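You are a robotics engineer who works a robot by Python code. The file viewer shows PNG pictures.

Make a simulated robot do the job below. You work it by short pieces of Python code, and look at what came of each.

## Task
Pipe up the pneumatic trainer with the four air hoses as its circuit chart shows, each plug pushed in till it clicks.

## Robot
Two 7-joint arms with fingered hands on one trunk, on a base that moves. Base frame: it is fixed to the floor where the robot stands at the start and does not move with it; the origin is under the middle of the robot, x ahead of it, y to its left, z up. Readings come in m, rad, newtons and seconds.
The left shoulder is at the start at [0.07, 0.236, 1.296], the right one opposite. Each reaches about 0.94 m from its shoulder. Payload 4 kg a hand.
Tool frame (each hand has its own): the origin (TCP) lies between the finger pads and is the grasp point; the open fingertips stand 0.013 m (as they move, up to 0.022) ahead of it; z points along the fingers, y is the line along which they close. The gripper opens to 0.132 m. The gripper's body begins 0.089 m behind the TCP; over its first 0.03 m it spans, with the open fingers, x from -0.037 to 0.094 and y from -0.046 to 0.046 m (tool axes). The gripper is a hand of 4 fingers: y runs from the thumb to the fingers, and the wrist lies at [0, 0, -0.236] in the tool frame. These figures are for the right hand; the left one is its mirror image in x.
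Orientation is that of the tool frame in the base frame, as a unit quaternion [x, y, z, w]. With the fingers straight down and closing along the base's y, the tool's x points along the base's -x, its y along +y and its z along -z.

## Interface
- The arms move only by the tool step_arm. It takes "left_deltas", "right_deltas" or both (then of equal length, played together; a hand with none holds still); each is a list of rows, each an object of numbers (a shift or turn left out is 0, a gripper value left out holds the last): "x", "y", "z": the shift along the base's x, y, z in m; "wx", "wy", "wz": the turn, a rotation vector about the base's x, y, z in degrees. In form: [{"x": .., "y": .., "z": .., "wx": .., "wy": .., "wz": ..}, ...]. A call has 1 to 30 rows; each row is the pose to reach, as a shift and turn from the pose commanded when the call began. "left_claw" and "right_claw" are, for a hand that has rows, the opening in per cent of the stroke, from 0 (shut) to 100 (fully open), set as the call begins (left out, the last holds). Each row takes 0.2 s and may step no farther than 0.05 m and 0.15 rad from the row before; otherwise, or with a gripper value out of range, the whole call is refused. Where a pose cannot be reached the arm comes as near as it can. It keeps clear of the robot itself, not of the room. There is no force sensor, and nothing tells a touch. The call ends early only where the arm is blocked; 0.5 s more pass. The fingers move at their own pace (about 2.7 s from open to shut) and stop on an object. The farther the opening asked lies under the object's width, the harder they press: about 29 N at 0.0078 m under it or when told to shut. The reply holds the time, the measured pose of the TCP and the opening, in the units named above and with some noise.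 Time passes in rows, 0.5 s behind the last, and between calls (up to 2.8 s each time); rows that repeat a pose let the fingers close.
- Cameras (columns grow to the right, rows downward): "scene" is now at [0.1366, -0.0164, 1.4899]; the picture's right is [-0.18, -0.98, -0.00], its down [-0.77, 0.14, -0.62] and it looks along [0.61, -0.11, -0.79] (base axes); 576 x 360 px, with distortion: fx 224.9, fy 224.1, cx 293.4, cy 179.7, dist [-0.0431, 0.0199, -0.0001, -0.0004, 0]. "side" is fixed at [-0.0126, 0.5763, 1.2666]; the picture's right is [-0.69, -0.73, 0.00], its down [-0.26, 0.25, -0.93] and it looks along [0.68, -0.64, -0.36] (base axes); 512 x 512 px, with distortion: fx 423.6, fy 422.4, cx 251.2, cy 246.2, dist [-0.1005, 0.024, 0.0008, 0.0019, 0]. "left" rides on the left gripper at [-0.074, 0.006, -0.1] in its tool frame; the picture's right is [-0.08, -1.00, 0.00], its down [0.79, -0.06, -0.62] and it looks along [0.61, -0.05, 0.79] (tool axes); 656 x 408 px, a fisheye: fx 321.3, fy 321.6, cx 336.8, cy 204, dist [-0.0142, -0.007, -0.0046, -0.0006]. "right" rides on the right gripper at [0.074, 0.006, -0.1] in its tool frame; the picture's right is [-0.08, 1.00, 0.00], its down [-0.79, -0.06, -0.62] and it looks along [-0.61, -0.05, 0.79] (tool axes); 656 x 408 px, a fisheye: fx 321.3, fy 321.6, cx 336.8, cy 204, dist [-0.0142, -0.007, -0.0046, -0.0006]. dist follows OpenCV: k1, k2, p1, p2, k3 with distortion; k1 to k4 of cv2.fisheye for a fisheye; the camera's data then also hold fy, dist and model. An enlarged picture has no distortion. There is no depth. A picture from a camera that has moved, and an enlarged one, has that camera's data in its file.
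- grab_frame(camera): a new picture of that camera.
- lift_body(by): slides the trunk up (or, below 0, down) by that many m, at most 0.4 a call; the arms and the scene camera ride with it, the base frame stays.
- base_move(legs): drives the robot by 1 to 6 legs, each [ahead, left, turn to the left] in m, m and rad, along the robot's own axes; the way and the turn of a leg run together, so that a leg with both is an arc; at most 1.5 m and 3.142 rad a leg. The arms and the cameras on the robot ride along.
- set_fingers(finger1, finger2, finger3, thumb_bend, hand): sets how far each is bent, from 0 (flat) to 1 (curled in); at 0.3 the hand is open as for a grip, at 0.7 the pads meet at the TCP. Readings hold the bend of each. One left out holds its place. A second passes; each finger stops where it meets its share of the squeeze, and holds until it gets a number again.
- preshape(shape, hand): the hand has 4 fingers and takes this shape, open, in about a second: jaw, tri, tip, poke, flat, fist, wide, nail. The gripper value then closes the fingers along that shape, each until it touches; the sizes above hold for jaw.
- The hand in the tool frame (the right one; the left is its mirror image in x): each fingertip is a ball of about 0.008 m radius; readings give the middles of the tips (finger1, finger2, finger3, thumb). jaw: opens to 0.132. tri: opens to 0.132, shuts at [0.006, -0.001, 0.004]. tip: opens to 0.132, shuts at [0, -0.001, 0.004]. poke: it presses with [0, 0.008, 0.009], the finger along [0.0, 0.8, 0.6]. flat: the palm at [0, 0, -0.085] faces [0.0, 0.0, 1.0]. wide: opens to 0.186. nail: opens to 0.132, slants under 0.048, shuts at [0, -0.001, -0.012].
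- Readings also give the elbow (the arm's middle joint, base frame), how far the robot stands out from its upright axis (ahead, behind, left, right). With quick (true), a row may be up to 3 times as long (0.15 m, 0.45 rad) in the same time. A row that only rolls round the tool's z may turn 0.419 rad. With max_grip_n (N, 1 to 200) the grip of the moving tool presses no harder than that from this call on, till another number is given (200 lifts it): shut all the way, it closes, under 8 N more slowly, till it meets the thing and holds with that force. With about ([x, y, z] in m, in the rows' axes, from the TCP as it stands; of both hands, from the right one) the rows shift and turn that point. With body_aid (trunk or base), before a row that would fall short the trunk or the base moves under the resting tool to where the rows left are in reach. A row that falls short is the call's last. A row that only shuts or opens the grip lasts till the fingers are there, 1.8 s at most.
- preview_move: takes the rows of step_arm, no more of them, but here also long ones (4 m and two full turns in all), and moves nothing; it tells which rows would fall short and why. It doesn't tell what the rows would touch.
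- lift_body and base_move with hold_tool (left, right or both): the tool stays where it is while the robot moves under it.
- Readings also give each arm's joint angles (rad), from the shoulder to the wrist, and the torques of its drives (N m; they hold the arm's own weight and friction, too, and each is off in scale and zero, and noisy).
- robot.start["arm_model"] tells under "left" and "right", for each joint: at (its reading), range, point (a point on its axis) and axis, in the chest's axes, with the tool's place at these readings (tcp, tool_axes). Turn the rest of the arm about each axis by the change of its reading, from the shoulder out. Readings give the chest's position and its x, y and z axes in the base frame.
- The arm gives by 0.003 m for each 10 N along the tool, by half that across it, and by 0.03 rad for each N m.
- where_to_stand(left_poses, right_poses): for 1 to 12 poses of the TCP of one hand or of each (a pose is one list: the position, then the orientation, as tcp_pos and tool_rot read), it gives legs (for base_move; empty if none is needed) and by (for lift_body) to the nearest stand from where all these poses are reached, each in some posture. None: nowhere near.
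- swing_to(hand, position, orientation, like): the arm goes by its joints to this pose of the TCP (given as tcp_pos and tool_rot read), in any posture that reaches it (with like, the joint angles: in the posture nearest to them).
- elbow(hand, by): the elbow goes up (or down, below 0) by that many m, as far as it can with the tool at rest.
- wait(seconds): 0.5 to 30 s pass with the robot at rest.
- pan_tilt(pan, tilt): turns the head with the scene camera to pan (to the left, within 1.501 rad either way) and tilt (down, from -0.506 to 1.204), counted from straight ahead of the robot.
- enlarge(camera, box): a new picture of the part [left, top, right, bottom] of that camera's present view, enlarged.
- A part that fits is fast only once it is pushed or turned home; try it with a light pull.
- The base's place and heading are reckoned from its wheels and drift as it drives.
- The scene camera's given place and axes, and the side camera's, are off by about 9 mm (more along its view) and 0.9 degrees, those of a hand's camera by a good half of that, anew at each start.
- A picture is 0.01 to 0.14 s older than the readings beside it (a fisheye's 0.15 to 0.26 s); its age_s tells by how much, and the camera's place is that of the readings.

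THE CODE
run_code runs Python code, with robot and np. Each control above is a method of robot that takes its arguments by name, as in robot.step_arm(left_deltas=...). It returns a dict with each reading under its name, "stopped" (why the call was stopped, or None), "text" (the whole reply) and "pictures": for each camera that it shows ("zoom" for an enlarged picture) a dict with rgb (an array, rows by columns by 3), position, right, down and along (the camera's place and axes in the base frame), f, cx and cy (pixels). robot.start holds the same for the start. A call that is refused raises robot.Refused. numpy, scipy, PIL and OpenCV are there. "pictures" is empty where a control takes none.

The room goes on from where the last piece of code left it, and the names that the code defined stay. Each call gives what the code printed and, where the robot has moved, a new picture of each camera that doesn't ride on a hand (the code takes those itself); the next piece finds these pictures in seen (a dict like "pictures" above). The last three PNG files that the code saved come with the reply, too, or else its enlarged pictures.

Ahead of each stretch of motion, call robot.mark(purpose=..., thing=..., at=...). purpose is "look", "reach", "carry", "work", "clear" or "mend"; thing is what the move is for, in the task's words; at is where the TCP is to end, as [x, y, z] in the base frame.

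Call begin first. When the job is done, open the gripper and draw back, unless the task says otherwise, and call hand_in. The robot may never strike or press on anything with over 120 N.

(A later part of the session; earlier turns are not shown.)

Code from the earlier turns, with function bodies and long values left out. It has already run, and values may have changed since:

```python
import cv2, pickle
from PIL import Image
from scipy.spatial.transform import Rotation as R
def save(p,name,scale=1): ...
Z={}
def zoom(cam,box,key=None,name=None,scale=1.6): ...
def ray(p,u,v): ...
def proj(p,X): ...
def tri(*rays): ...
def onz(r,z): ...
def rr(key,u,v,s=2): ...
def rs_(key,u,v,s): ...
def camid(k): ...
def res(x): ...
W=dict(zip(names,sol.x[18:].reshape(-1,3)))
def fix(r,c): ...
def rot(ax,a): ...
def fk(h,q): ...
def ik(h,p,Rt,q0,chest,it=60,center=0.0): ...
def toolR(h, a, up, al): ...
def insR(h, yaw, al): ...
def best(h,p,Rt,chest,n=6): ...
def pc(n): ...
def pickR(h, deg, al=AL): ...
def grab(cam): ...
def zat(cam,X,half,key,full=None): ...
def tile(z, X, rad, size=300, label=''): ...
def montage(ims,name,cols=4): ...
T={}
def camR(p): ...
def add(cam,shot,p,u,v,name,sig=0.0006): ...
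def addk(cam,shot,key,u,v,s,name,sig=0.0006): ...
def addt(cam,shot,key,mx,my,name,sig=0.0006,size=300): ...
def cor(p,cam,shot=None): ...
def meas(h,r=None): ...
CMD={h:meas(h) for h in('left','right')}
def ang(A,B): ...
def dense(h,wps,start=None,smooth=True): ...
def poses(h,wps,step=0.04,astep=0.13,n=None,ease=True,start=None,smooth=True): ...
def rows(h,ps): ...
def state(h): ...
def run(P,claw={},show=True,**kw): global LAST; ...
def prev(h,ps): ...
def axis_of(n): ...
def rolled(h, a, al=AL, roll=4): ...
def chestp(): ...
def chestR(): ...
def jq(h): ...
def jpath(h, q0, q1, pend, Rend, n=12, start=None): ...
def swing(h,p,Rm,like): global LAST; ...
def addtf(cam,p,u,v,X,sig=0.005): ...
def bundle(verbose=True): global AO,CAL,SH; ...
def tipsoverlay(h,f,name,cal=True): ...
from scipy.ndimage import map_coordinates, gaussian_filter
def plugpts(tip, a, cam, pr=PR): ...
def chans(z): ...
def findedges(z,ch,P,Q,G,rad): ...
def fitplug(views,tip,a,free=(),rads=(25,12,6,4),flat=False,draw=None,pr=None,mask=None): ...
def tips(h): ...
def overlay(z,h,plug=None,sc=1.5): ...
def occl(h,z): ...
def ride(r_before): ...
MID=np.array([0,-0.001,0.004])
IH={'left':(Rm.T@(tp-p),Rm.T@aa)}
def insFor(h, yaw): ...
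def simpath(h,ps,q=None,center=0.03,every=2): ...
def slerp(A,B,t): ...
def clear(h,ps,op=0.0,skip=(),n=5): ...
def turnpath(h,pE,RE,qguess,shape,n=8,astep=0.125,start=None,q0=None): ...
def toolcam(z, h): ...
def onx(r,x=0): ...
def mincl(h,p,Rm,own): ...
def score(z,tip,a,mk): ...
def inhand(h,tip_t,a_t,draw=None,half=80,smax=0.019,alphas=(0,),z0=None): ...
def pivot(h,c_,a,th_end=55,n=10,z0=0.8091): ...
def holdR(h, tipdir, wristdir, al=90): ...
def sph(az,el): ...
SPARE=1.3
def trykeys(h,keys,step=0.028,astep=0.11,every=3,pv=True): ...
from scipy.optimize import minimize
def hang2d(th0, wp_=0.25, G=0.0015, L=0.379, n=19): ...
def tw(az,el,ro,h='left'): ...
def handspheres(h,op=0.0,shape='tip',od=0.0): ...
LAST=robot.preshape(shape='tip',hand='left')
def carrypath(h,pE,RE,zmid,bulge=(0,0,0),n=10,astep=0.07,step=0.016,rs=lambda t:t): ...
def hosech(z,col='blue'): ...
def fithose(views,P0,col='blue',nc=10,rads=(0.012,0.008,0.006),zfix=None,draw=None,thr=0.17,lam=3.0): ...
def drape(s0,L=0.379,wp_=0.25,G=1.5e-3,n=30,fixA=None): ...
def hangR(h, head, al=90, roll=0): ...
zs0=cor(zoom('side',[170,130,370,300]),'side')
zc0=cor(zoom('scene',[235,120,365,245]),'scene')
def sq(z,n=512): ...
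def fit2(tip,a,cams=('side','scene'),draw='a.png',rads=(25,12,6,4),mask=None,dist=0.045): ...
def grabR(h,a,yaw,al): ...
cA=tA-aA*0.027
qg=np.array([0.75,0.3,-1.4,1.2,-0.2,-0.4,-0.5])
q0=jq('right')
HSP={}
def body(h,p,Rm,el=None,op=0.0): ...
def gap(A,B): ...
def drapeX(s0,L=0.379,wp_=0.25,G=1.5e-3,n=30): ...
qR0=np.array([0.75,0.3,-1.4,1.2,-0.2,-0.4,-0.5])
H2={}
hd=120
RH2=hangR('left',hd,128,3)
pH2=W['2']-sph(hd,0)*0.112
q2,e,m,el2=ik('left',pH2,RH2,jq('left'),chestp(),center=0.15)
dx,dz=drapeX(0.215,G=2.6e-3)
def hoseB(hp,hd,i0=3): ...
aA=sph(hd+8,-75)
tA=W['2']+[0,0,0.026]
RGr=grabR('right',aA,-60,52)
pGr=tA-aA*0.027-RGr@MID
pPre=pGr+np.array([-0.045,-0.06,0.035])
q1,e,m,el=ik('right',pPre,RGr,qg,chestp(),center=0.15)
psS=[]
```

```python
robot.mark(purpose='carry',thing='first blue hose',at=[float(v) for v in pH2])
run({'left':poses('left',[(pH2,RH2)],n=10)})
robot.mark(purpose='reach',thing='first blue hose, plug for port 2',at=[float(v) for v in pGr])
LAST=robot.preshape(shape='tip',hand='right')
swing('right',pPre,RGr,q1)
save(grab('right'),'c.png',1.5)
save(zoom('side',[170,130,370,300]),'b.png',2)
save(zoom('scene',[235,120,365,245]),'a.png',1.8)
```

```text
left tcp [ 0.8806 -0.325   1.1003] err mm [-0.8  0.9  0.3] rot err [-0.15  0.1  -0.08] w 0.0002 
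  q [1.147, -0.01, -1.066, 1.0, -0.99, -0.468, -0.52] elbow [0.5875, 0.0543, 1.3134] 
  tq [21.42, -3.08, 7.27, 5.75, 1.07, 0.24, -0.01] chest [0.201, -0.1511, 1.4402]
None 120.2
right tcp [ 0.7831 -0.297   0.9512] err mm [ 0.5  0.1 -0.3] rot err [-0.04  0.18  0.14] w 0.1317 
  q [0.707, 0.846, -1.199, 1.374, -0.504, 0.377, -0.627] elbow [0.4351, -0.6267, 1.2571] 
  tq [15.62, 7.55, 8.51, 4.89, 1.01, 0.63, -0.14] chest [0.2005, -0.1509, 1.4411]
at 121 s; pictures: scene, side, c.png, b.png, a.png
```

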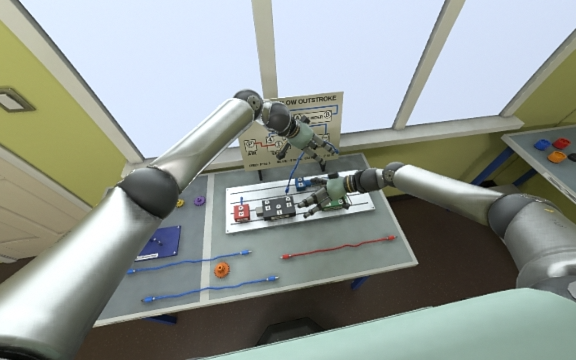

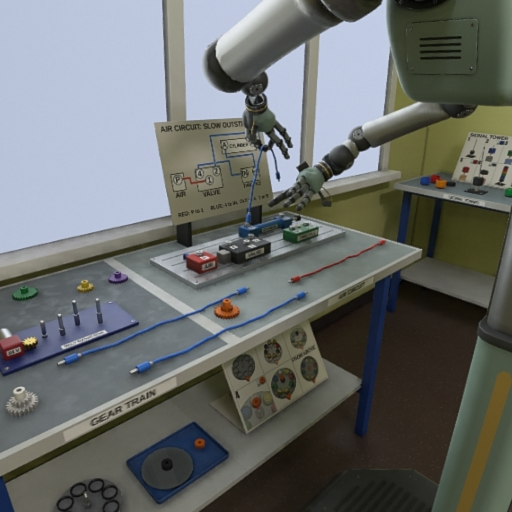

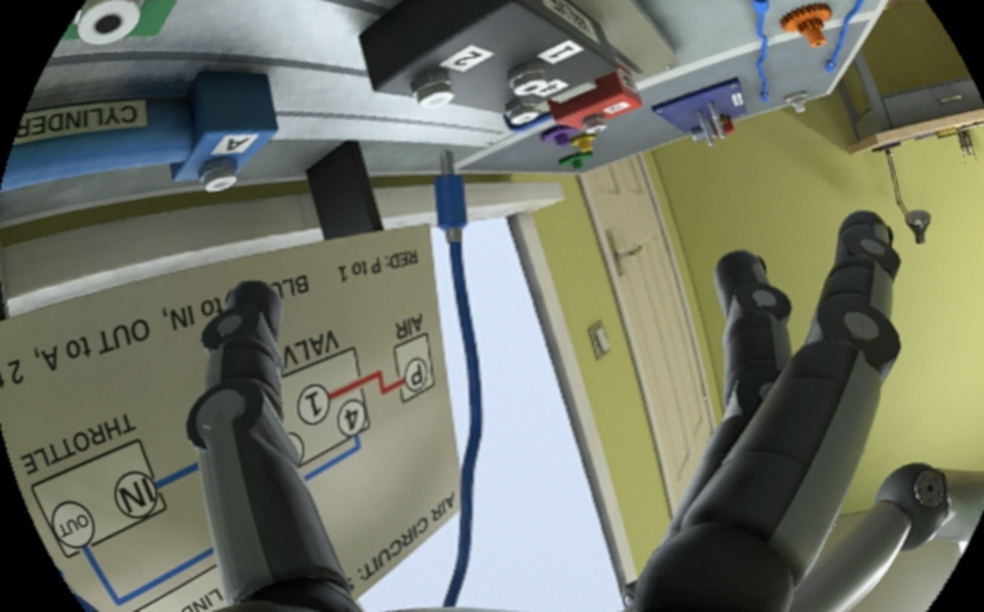

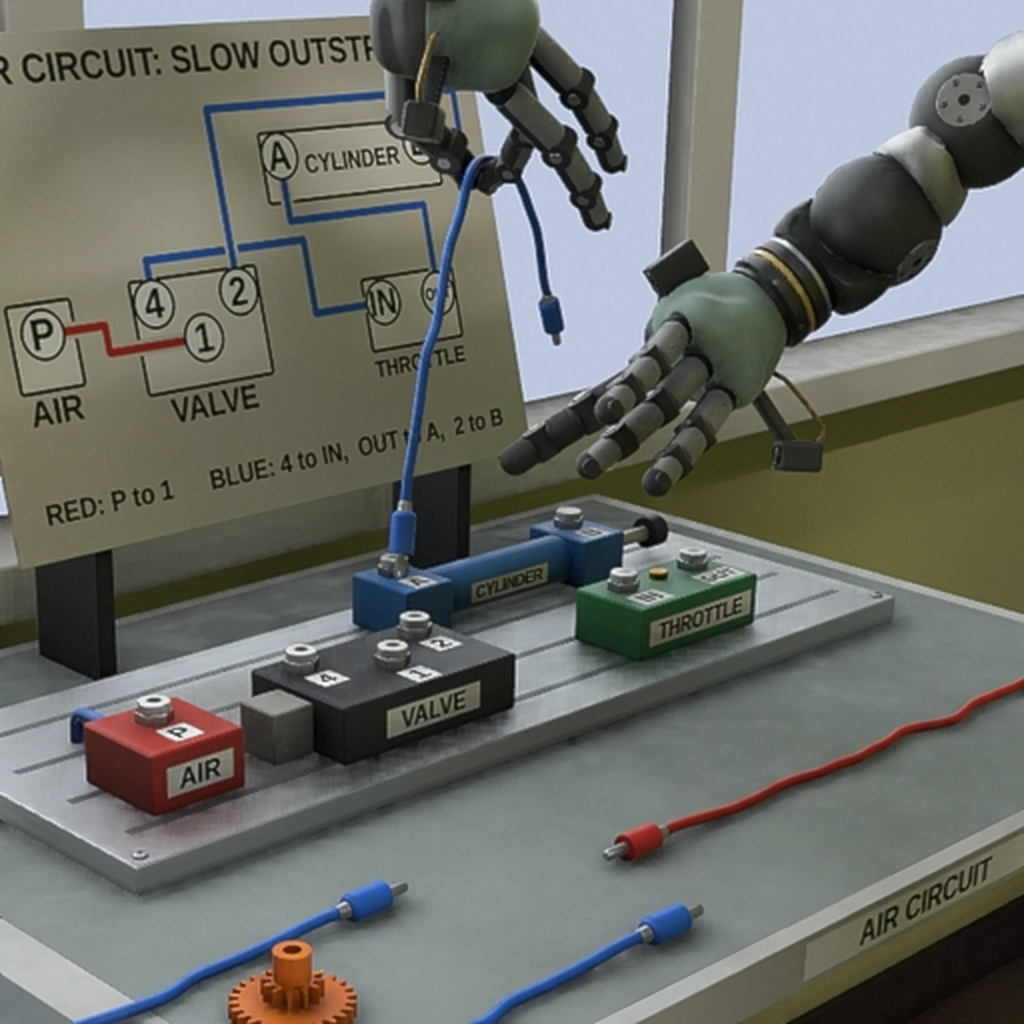

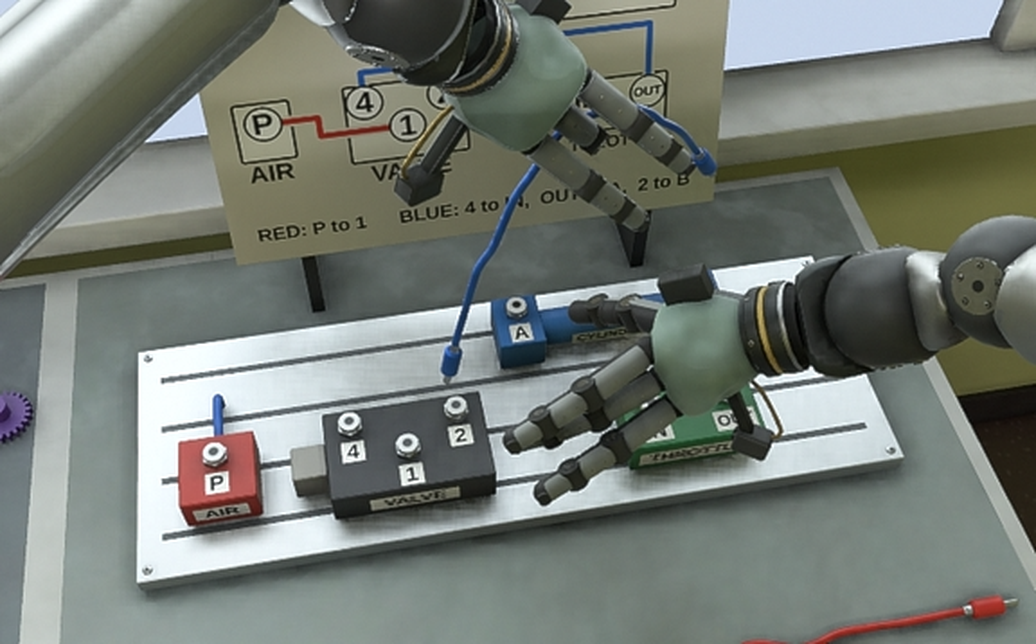

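```python
_hs=handspheres
def handspheres(h,op=0.0,shape='tip',od=0.0):
    A,nm=_hs(h,op);sx=1 if h=='right' else -1
    return np.r_[A,[[-0.052*sx,0,-0.135,0.022]]],nm+['box']
HSP.clear()
fr_=cor(grab('right'),'right')
t_,e=tri(ray(zs0,399/2,577/2),ray(zc0,447/1.8,385/1.8),ray(fr_,446/1.5,151/1.5));f_,e2=tri(ray(zs0,405/2,502/2),ray(zc0,455/1.8,344/1.8),ray(fr_,455/1.5,241/1.5));print(t_,e,f_,e2)
tA,aA=fit2(t_,t_-f_,cams=('right',),rads=(45,25,12,6,4))
tA,aA=fit2(tA,aA,cams=('right',),rads=(45,25,12,6,4))
tA,aA=fit2(tA,aA,cams=('right',),rads=(45,25,12,6,4))
```

```text
[ 0.8328 -0.2236  0.8826] [0.001805887748707837, 0.001816341815490122, 0.001042183774562868] [ 0.8385 -0.2321  0.9249] [0.0012293980883799148, 0.00018364144799796776, 0.001210701534515893]
tip [ 0.8372 -0.2194  0.8798] axis [-0.1475  0.1505 -0.9776] res 0.3
tip [ 0.8373 -0.2194  0.8798] axis [-0.1482  0.1504 -0.9775] res 0.25
tip [ 0.8372 -0.2194  0.8798] axis [-0.1458  0.153  -0.9774] res 0.27
at 121 s; pictures: a.png
```

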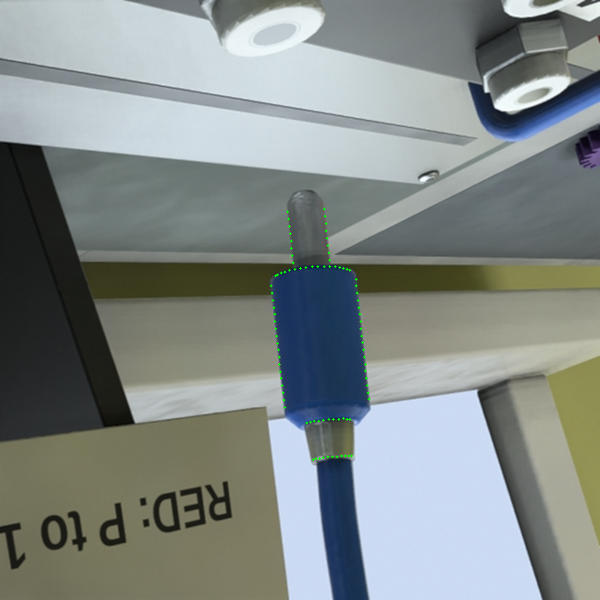

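```python
fr0=grab('right');ims=[]
for n in ['2','1','4','P','A','IN']:
    u,v=proj(cor(fr0,'right'),W[n]);print(n,round(u),round(v),np.linalg.norm(W[n]-fr0['position']).round(3))
    h_=34;u=min(max(u,h_),656-h_);v=min(max(v,h_),408-h_)
    z=zoom('right',[round(u-h_),round(v-h_),round(u+h_),round(v+h_)],'r5'+n)
    d=np.linalg.norm(W[n]-z['position']);im,T['r5'+n]=tile(cor(z,'right'),W[n],0.014*z['f']/d,label=n);ims.append(im)
p_,R_=meas('right');FT=np.array(LAST['right_fingertips']);print(FT)
for i,n in enumerate(['f1','f2','f3','th']):
    X=p_+R_@FT[i];u,v=proj(cor(fr0,'right'),X);h_=45
    z=zoom('right',[round(u-h_),round(v-h_),round(u+h_),round(v+h_)],'r5'+n);zc_=cor(z,'right')
    im=overlay(zc_,'right',sc=1);ims.append(cv2.resize(im,(300,300),interpolation=cv2.INTER_AREA))
montage(ims,'a.png',cols=5)
```

```text
2 294 70 0.22
1 357 61 0.244
4 352 81 0.292
P 400 88 0.387
A 148 126 0.24
IN 69 20 0.119
[[ 0.023   0.102  -0.0123]
 [ 0.0002  0.0734  0.0054]
 [-0.0228  0.1022 -0.0119]
 [ 0.0005 -0.0764  0.004 ]]
at 121 s; pictures: a.png
```

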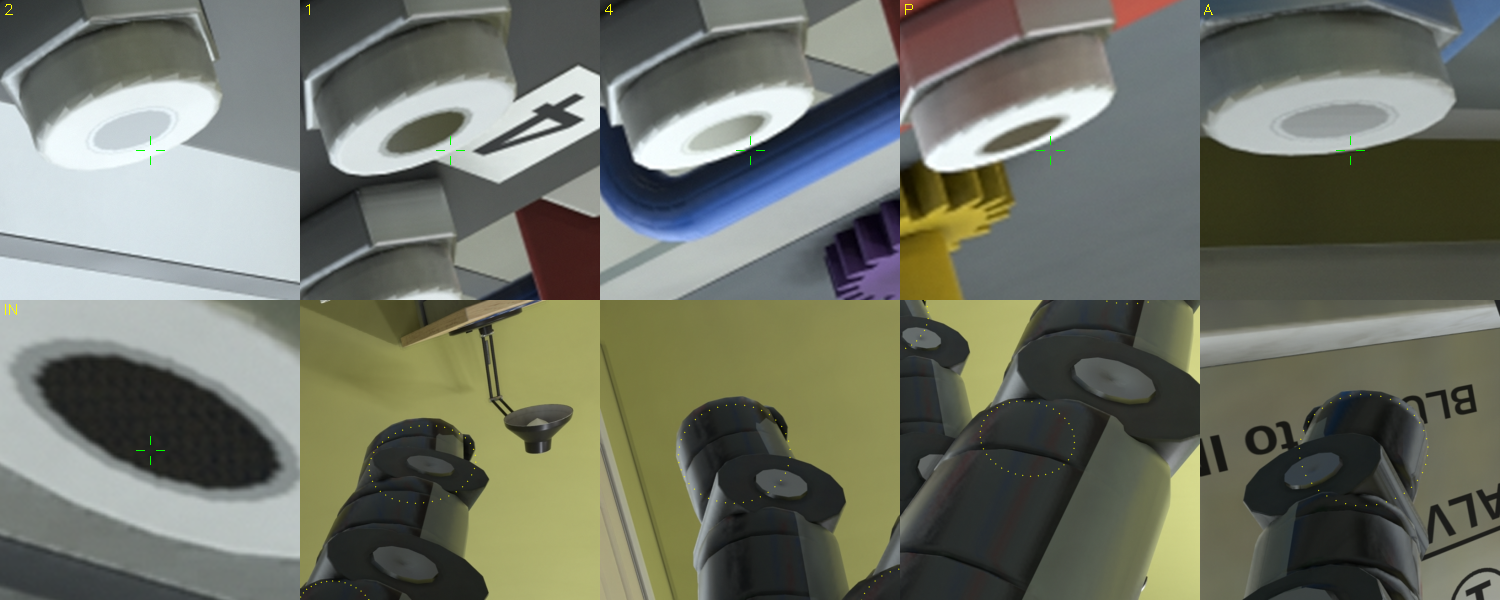

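```python
vd=(tA-fr0['position']);vd/=np.linalg.norm(vd)
tA2=tA-vd*0.003
RGr=grabR('right',aA,-60,52);cA=tA2-aA*0.026;pGr=cA-RGr@np.array([0,-0.0015,0.004])
wdir=np.array([-0.5,-0.866,0])
ps=poses('right',[(pGr+wdir*0.03+[0,0,0.008],RGr),(pGr,RGr)],n=12);clear('right',ps)
robot.mark(purpose='reach',thing='first blue hose, plug for port 2',at=[float(v) for v in pGr])
run({'right':ps},{'right':21});tips('right')
p_,R_=meas('right')
IH['right']=inhand('right',R_.T@(tA2-p_),R_.T@aA,draw='a.png',smax=1)
zs=cor(zat('side',cA,18,'sk'),'side');save(overlay(zs,'right'),'b.png')
zc=cor(zat('scene',cA,16,'ck'),'scene');save(overlay(zc,'right'),'c.png')
```

```text
right clear: [('port2', 35, 'th', 10), ('thr', 39, 'cam', 10), ('portIN', 41, 'cam', 10), ('port1', 44, 'f1', 11), ('valve', 45, 'th', 11)]
right tcp [ 0.8378 -0.2268  0.9095] err mm [0.9 1.3 0.9] rot err [ 0.14 -0.13 -0.04] w 0.0273 
  q [0.803, 0.562, -1.274, 1.052, -0.508, 0.353, -0.696] elbow [0.4949, -0.5454, 1.2346] 
  tq [18.57, 4.12, 7.3, 5.44, 0.98, 0.54, -0.16] chest [0.2014, -0.1518, 1.4405]
tool [[0.0228, 0.1021, -0.0108], [0.0002, 0.0212, 0.0064], [-0.023, 0.102, -0.0118], [-0.0001, -0.0241, 0.0035]] [0.01, 0.62, 0.01, 0.61]
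base [[0.7381, -0.1944, 0.9177], [0.8217, -0.2116, 0.9101], [0.7574, -0.1766, 0.9553], [0.8594, -0.2359, 0.9028]]
right tip(tool) [0.0223 0.0003 0.0184] axis [0.7448 0.0092 0.6672] alpha 48.1 pinch s 0.0256 off [ 0.0033  0.0015 -0.0037] 0.0049 gap 0.0453 score 46.0 | base [ 0.8338 -0.2215  0.8813] [-0.1166  0.2173 -0.9691]
at 124 s; pictures: scene, side, a.png, b.png, c.png
```

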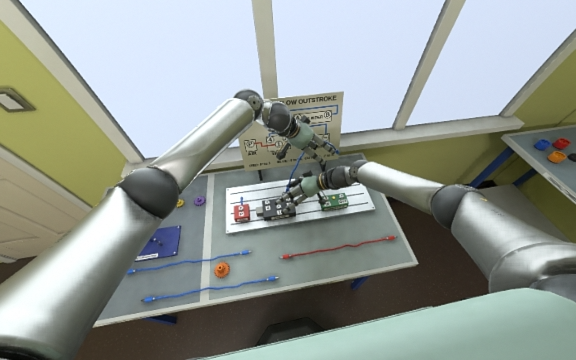

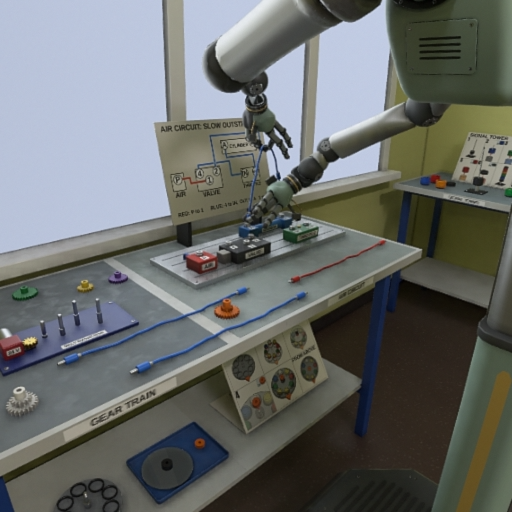

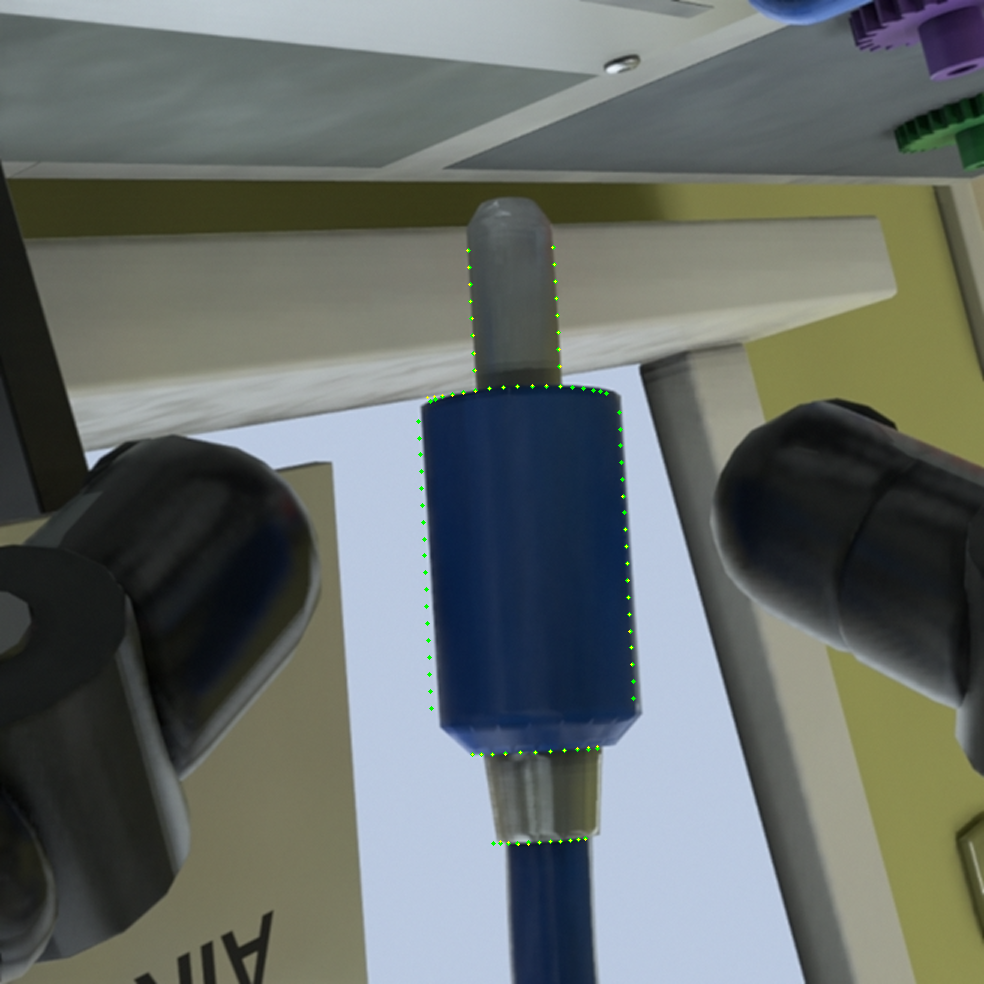

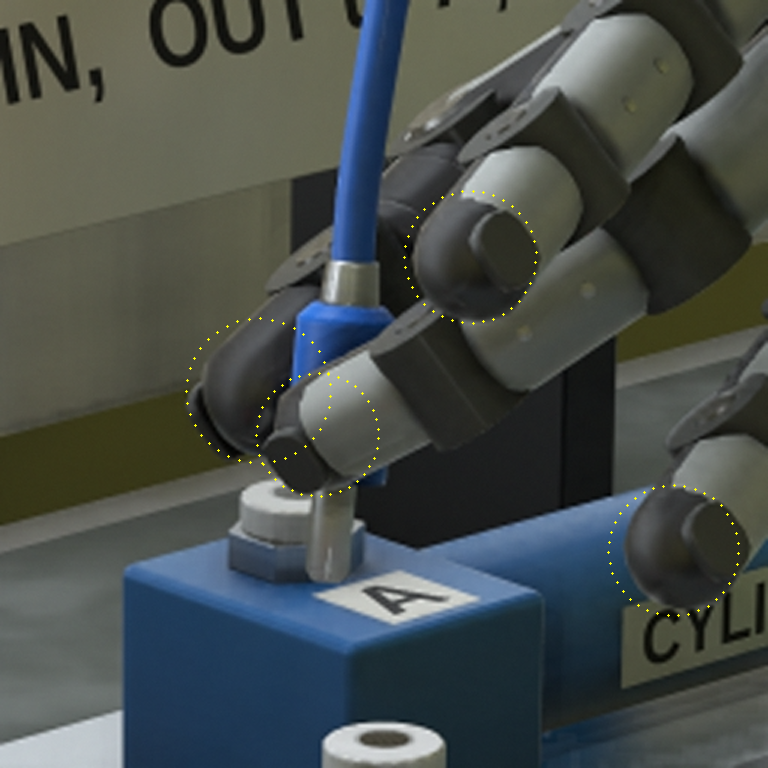

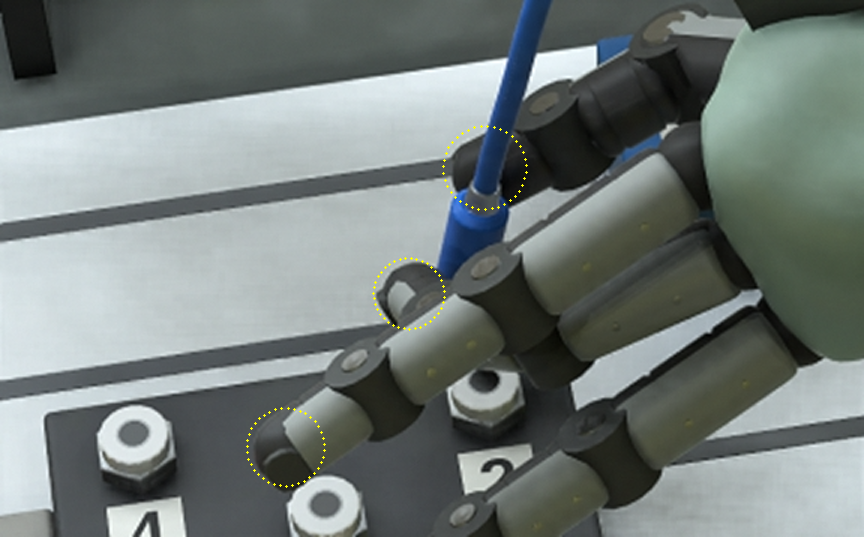

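```python
def chans(z):
    im=z['rgb'].astype(float);r_,g_,b_=im[...,0],im[...,1],im[...,2]
    col=np.maximum(b_-r_,(r_-(g_+b_)/2)*0.9)/(im.sum(2)+40)*250
    return gaussian_filter(col,1.0),gaussian_filter(im.mean(2),1.0),[gaussian_filter(im[...,k],0.8) for k in range(3)]
def findedges(z,ch,P,Q,G,rad):
    uv=proj(z,P);t=proj(z,Q)-uv;t/=np.linalg.norm(t,axis=1)[:,None];n=np.c_[-t[:,1],t[:,0]]
    ss=np.arange(-rad-3,rad+3.01,0.25);K=np.array([-1.5,0,1.5])
    Xs=uv[:,None,None,:]+ss[None,None,:,None]*n[:,None,None,:]+K[None,:,None,None]*t[:,None,None,:]
    sm=lambda im:map_coordinates(im,[Xs[...,1],Xs[...,0]],order=1,mode='nearest').mean(1)
    gc=np.abs(np.gradient(sm(ch[0]),axis=1))*4
    gr=np.sqrt(sum(np.gradient(sm(c),axis=1)**2 for c in ch[2])/3)*4
    E=[];w=[]
    for i in range(len(P)):
        g=(gr[i] if G[i]==0 else gc[i])[12:-12];j=g.argmax();ok=0<j<len(g)-1 and g[j]>(2.0 if G[i]==0 else 3.5);j+=12
        if G[i]!=0:
            lo=j-10;j2=lo+gr[i][lo:j+11].argmax()
            if gr[i][j2]>3: j=j2;g=gr[i]
            else: g=gc[i]
        else: g=gr[i]
        lo,hi=max(j-6,0),min(j+7,len(ss));gg=np.clip(g[lo:hi]-0.5*g[j],0,None)
        s=(ss[lo:hi]*gg).sum()/max(gg.sum(),1e-9)
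        E.append(uv[i]+s*n[i]);w.append((0.5 if G[i]==0 else 1.0) if ok else 0)
    return np.array(E),n,np.array(w)
IH['right']=inhand('right',*IH['right'],draw='a.png',smax=1)
IH['right']=inhand('right',*IH['right'],smax=1)
z=cor(Z['lk'],'left')
```

```text
right tip(tool) [0.0226 0.0002 0.0182] axis [ 0.7512 -0.0063  0.66  ] alpha 48.7 pinch s 0.0257 off [ 0.0033  0.0018 -0.0037] 0.005 gap 0.0453 score 62.0 | base [ 0.8337 -0.2218  0.8812] [-0.1084  0.2016 -0.9735]
right tip(tool) [0.0225 0.0002 0.0183] axis [ 0.751  -0.0072  0.6603] alpha 48.7 pinch s 0.0257 off [ 0.0032  0.0018 -0.0036] 0.0049 gap 0.0453 score 67.0 | base [ 0.8338 -0.2217  0.8812] [-0.1075  0.2014 -0.9736]
at 124 s; pictures: a.png
```

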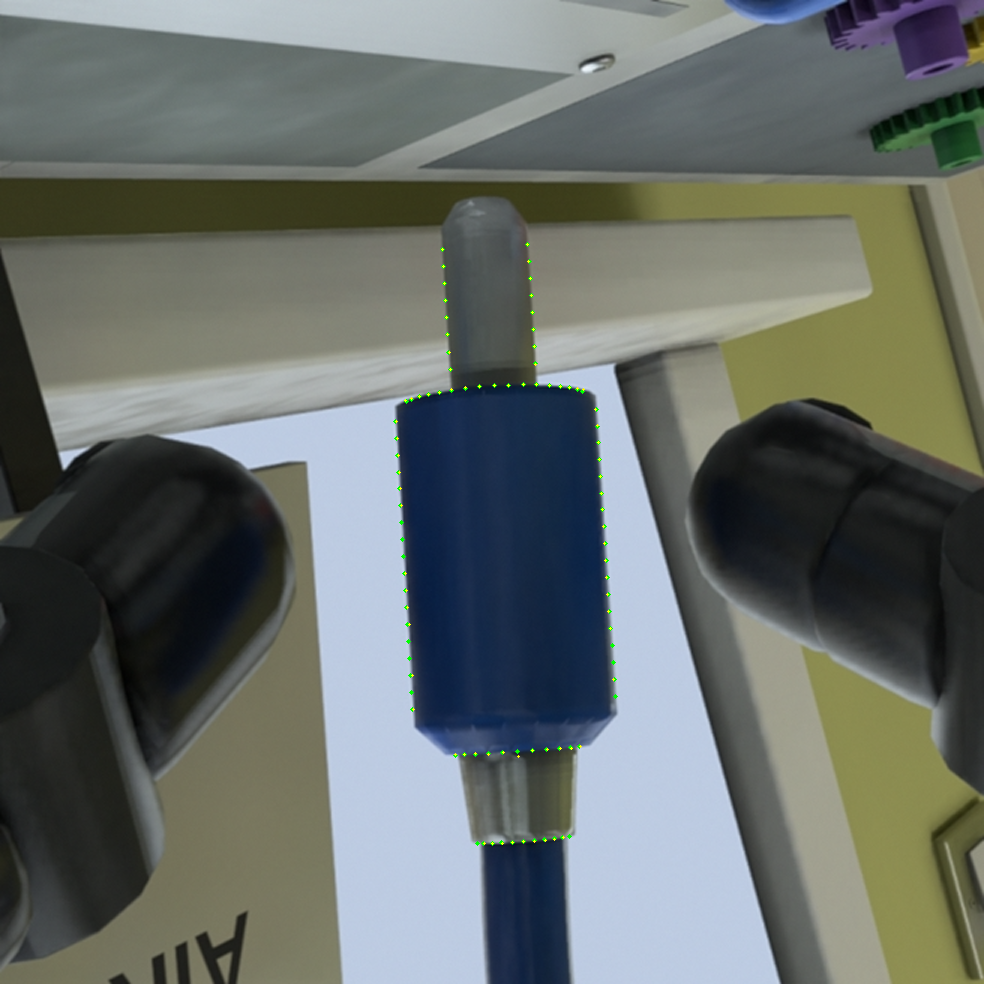

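```python
p0,R0=CMD['right'];pGr=p0+R0@np.array([0.66*0.0058,0.001,-0.75*0.0058])
run({'right':[(pGr,R0)]});tips('right')
IH['right']=inhand('right',IH['right'][0]-[0.0038,0.001,-0.0044],IH['right'][1],smax=1)
def pinchview(h,cams=('side',),half=0.03,name='b.png'):
    p_,R_=meas(h);ims=[]
    for c in cams:
        f=grab(c);X=p_+R_@MID;z=cor(zat(c,X,max(int(half*f['f']/np.linalg.norm(X-f['position'])),8),'pv'+c,full=cor(f,c)),c)
        im=overlay(z,h,sc=1.5);tt,at=IH[h]
        for s in np.linspace(0,0.06,31):
            u=proj(z,p_+R_@(tt-at*s));cv2.circle(im,tuple(((u+.5)*1.5-.5).round().astype(int).tolist()),1,(0,255,0),-1)
        ims.append(cv2.resize(im,(int(im.shape[1]*768/im.shape[0]),768)))
    save(np.hstack(ims),name)
pinchview('right',('side','scene'),half=0.04)
```

```text
right tcp [ 0.8324 -0.2322  0.9076] err mm [-0.7  0.3 -0.5] rot err [ 0.14 -0.13 -0.04] w 0.0273 
  q [0.792, 0.576, -1.271, 1.07, -0.504, 0.349, -0.698] elbow [0.4889, -0.5497, 1.2326] 
  tq [18.12, 4.1, 7.36, 5.4, 0.92, 0.6, -0.13] chest [0.2011, -0.1521, 1.4405]
tool [[0.0228, 0.1021, -0.0108], [0.0002, 0.0212, 0.0064], [-0.023, 0.102, -0.0118], [-0.0001, -0.0241, 0.0035]] [0.01, 0.62, 0.01, 0.61]
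base [[0.7327, -0.1998, 0.9158], [0.8163, -0.217, 0.9082], [0.752, -0.182, 0.9534], [0.854, -0.2413, 0.9009]]
right tip(tool) [ 0.0188 -0.0008  0.0215] axis [ 0.755  -0.0013  0.6557] alpha 49.0 pinch s 0.025 off [-0.0001  0.0007  0.0001] 0.0002 gap 0.0453 score 51.0 | base [ 0.8318 -0.2236  0.8804] [-0.1156  0.1991 -0.9731]
at 125 s; pictures: scene, side
```

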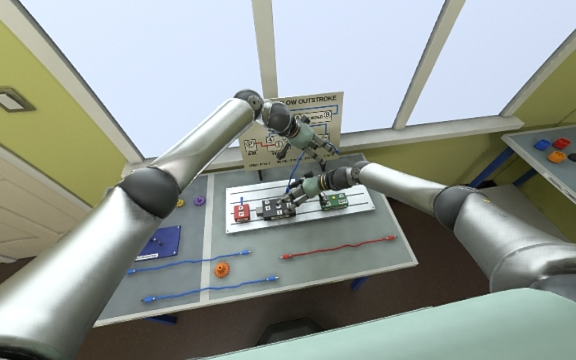

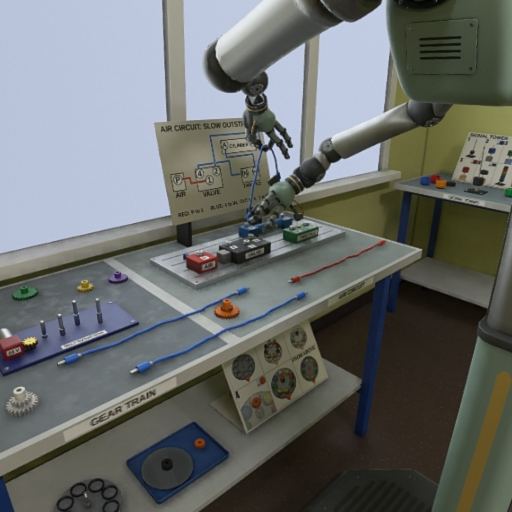

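```python
pinchview('right',('side','scene'),half=0.04,name='pv.png')
```

```text
at 125 s; pictures: none, as the robot has not moved
```

```python
import os
print(os.path.getsize('pv.png'),Image.open('pv.png').size)
im=np.array(Image.open('pv.png'));save(im[:,:768],'a.png');save(im[:,768+230:768+998],'b.png')
```

```text
1285591 (2003, 768)
at 125 s; pictures: a.png, b.png
```

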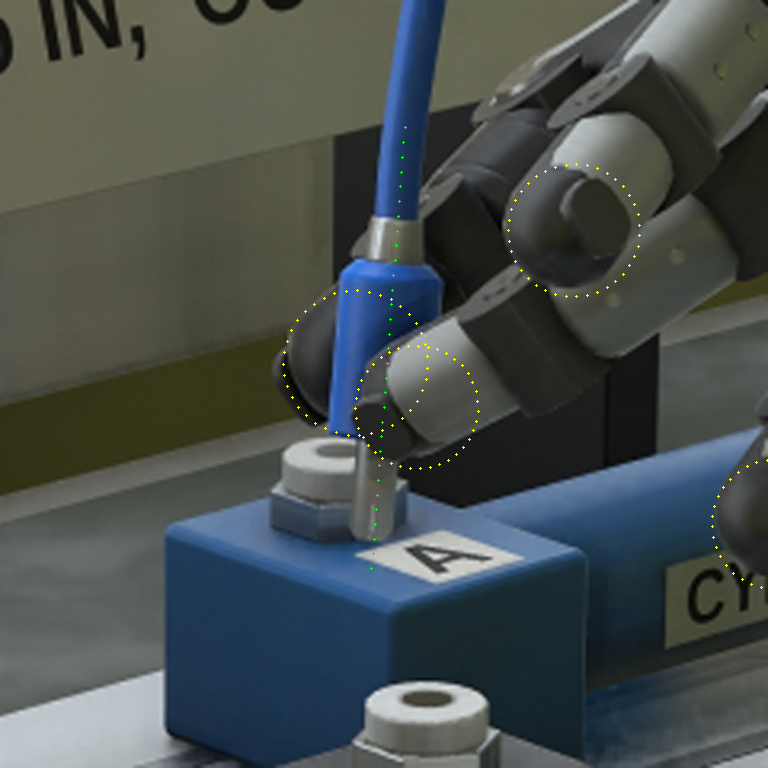

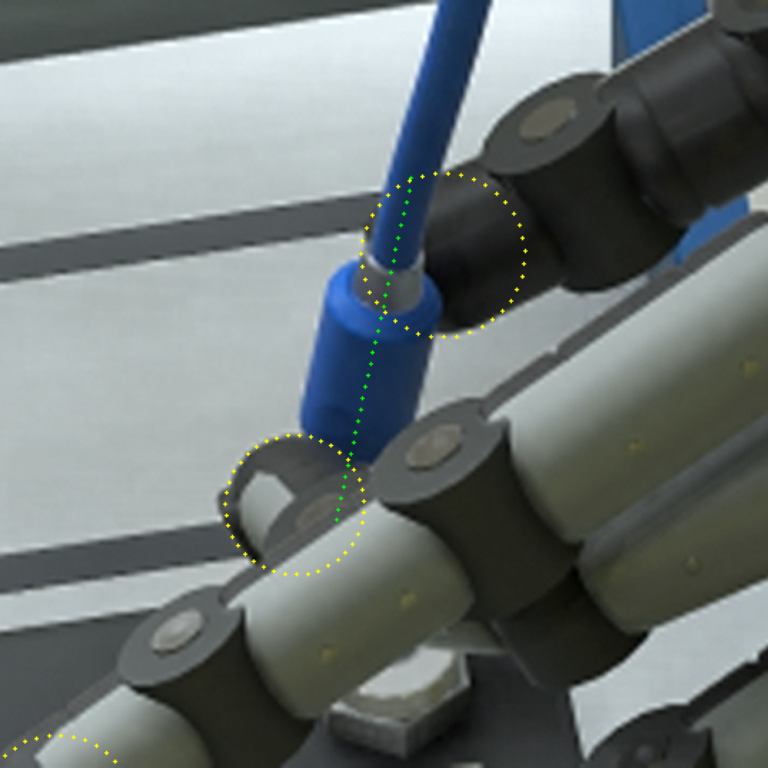

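```python
run({'right':[CMD['right']]*4},{'right':0},max_grip_n=200);tips('right')
IH['right']=inhand('right',*IH['right'],draw='a.png',alphas=(0,5,-5))
def portzoom(h,port,half=70):
    f=grab(h);fc=cor(f,h);p_,R_=meas(h);X=(W[port]+p_+R_@IH[h][0])/2;u,v=proj(fc,X);v=min(max(v,half),408-half)
    return zoom(h,[round(u-half),round(v-half),round(u+half),round(v+half)],'pz')
z=portzoom('right','2',80);save(z,'b.png',1.5)
```

```text
right tcp [ 0.8324 -0.232   0.9075] err mm [-0.7  0.5 -0.6] rot err [ 0.14 -0.13 -0.04] w 0.0114 
  q [0.792, 0.576, -1.272, 1.07, -0.504, 0.349, -0.698] elbow [0.4889, -0.5497, 1.2326] 
  tq [18.72, 3.85, 7.31, 5.02, 0.91, 0.62, -0.14] chest [0.2013, -0.1519, 1.4405]
tool [[0.0229, 0.0851, 0.0004], [0.0, 0.0101, 0.0047], [-0.0221, 0.0881, -0.0019], [-0.0005, -0.0142, 0.0023]] [0.18, 0.69, 0.16, 0.66]
base [[0.7506, -0.1993, 0.906], [0.8253, -0.2234, 0.9069], [0.7665, -0.1814, 0.9442], [0.8454, -0.237, 0.9038]]
right tip(tool) [ 0.0178 -0.002   0.0214] axis [ 0.7492 -0.0358  0.6614] alpha 48.6 pinch s 0.0252 off [-0.001   0.0009  0.0012] 0.0016 gap 0.0243 score 43.0 | base [ 0.8332 -0.2237  0.8809] [-0.0821  0.1891 -0.9785]
at 130 s; pictures: scene, side, a.png, b.png
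```

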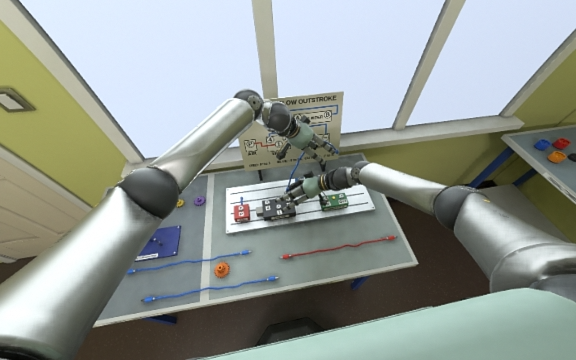

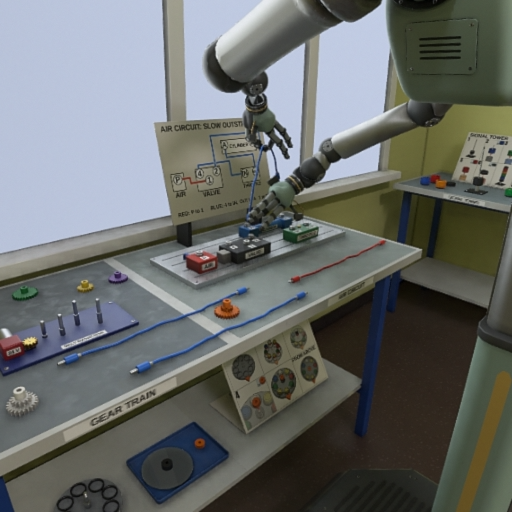

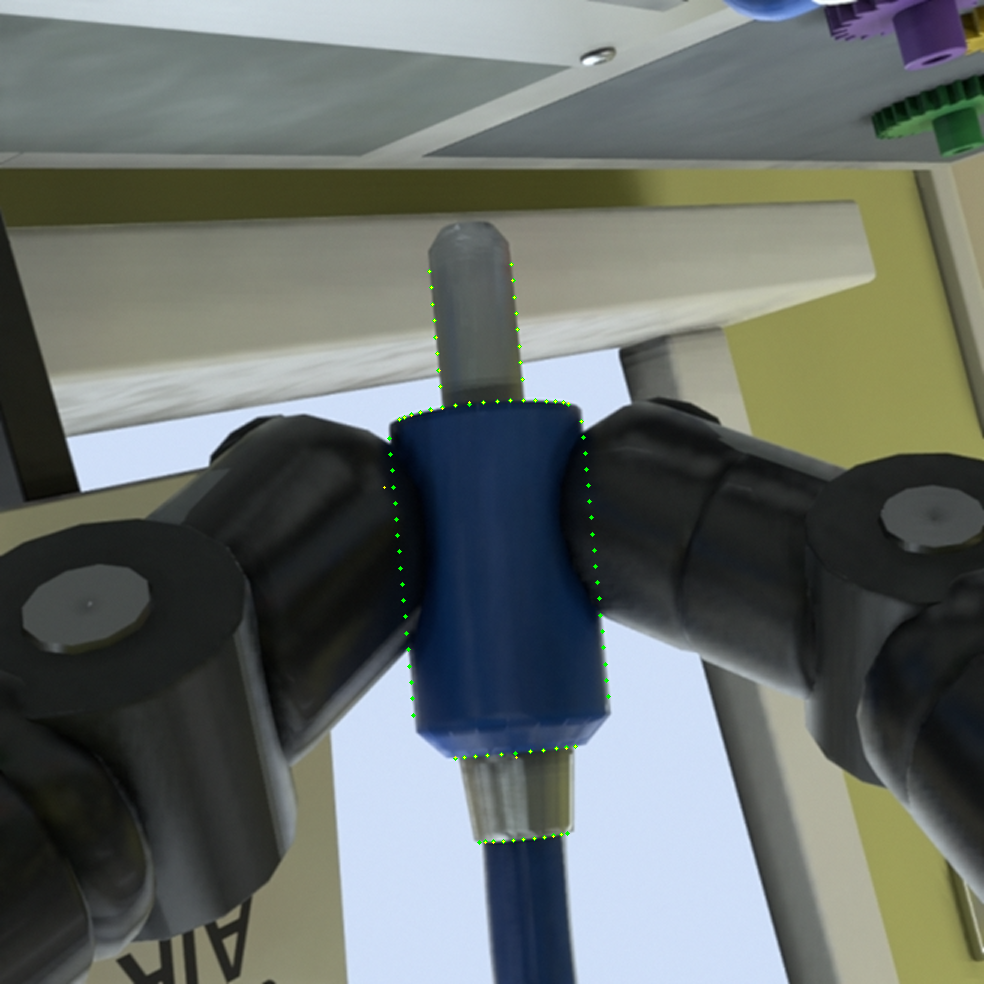

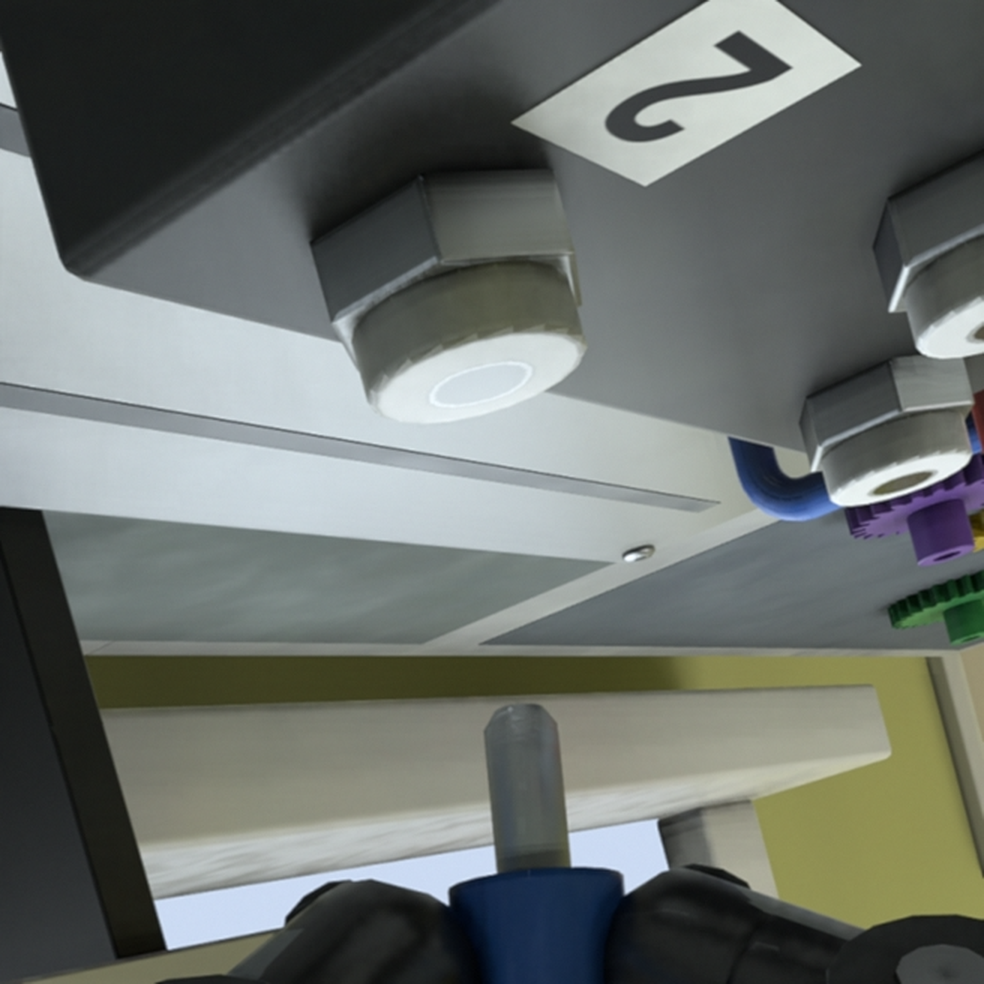

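```python
def upright(h,yaw=None):
    R0=CMD[h][1] if yaw is None else insFor(h,yaw)
    d=R0@IH[h][1];ax=np.cross(d,[0,0,-1.]);s=np.linalg.norm(ax)
    return R.from_rotvec(ax/max(s,1e-9)*np.arcsin(min(s,1))).as_matrix()@R0
RI=upright('right',-57);pI=W['2']+[0.0015,-0.001,0.005]-RI@IH['right'][0]
pH3=CMD['left'][0]+sph(120,0)*0.022+[-0.006,-0.004,-0.010]
B2=body('left',pH3-[0,0,0.018],RH2,np.array(LAST['left_elbow']));B1=body('right',pI-[0,0,0.019],RI,np.array(LAST['right_elbow']))
print('gap',gap(B1,B2),mincl('right',pI-[0,0,0.019],RI,'2'))
if gap(B1,B2)>0.004:
    robot.mark(purpose='carry',thing='first blue hose, plug for port 2',at=[float(v) for v in pI])
    run({'right':poses('right',[(pI,RI)],n=6),'left':poses('left',[(pH3,RH2)],n=6)})
    z=portzoom('right','2',85);zs=cor(zat('side',W['2']+[0,0,0.012],13,'sk'),'side')
    IH['right']=inhand('right',*IH['right'],draw='a.png',z0=z);save(zs,'b.png',1.5)
```

```text
gap 0.010360624890888528 0.012444658433435824
right tcp [ 0.8242 -0.2336  0.8941] err mm [ 0.4 -0.7 -0.6] rot err [0.05 0.18 0.17] w 0.0114 
  q [0.77, 0.623, -1.3, 1.251, -0.445, 0.059, -0.724] elbow [0.4795, -0.5638, 1.2322] 
  tq [18.12, 3.41, 7.72, 4.66, 0.98, 0.56, -0.15] chest [0.2011, -0.1518, 1.4405]
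left tcp [ 0.865  -0.3099  1.0889] err mm [ 0.6  1.  -1.1] rot err [-0.06  0.05 -0.05] w 0.0002 
  q [1.091, 0.056, -1.066, 1.127, -0.997, -0.504, -0.487] elbow [0.579, 0.0778, 1.2936] 
  tq [21.58, -3.67, 7.35, 5.63, 1.04, 0.26, 0.05] chest [0.2011, -0.1518, 1.4405]
right tip(tool) [ 0.0176 -0.002   0.0218] axis [ 0.7495 -0.0368  0.661 ] alpha 48.6 pinch s 0.0253 off [-0.0014  0.001   0.0016] 0.0021 gap 0.0243 score 27.0 | base [ 0.8275 -0.2302  0.8664] [-0.0026 -0.0001 -1.    ]
at 134 s; pictures: scene, side, a.png, b.png
```

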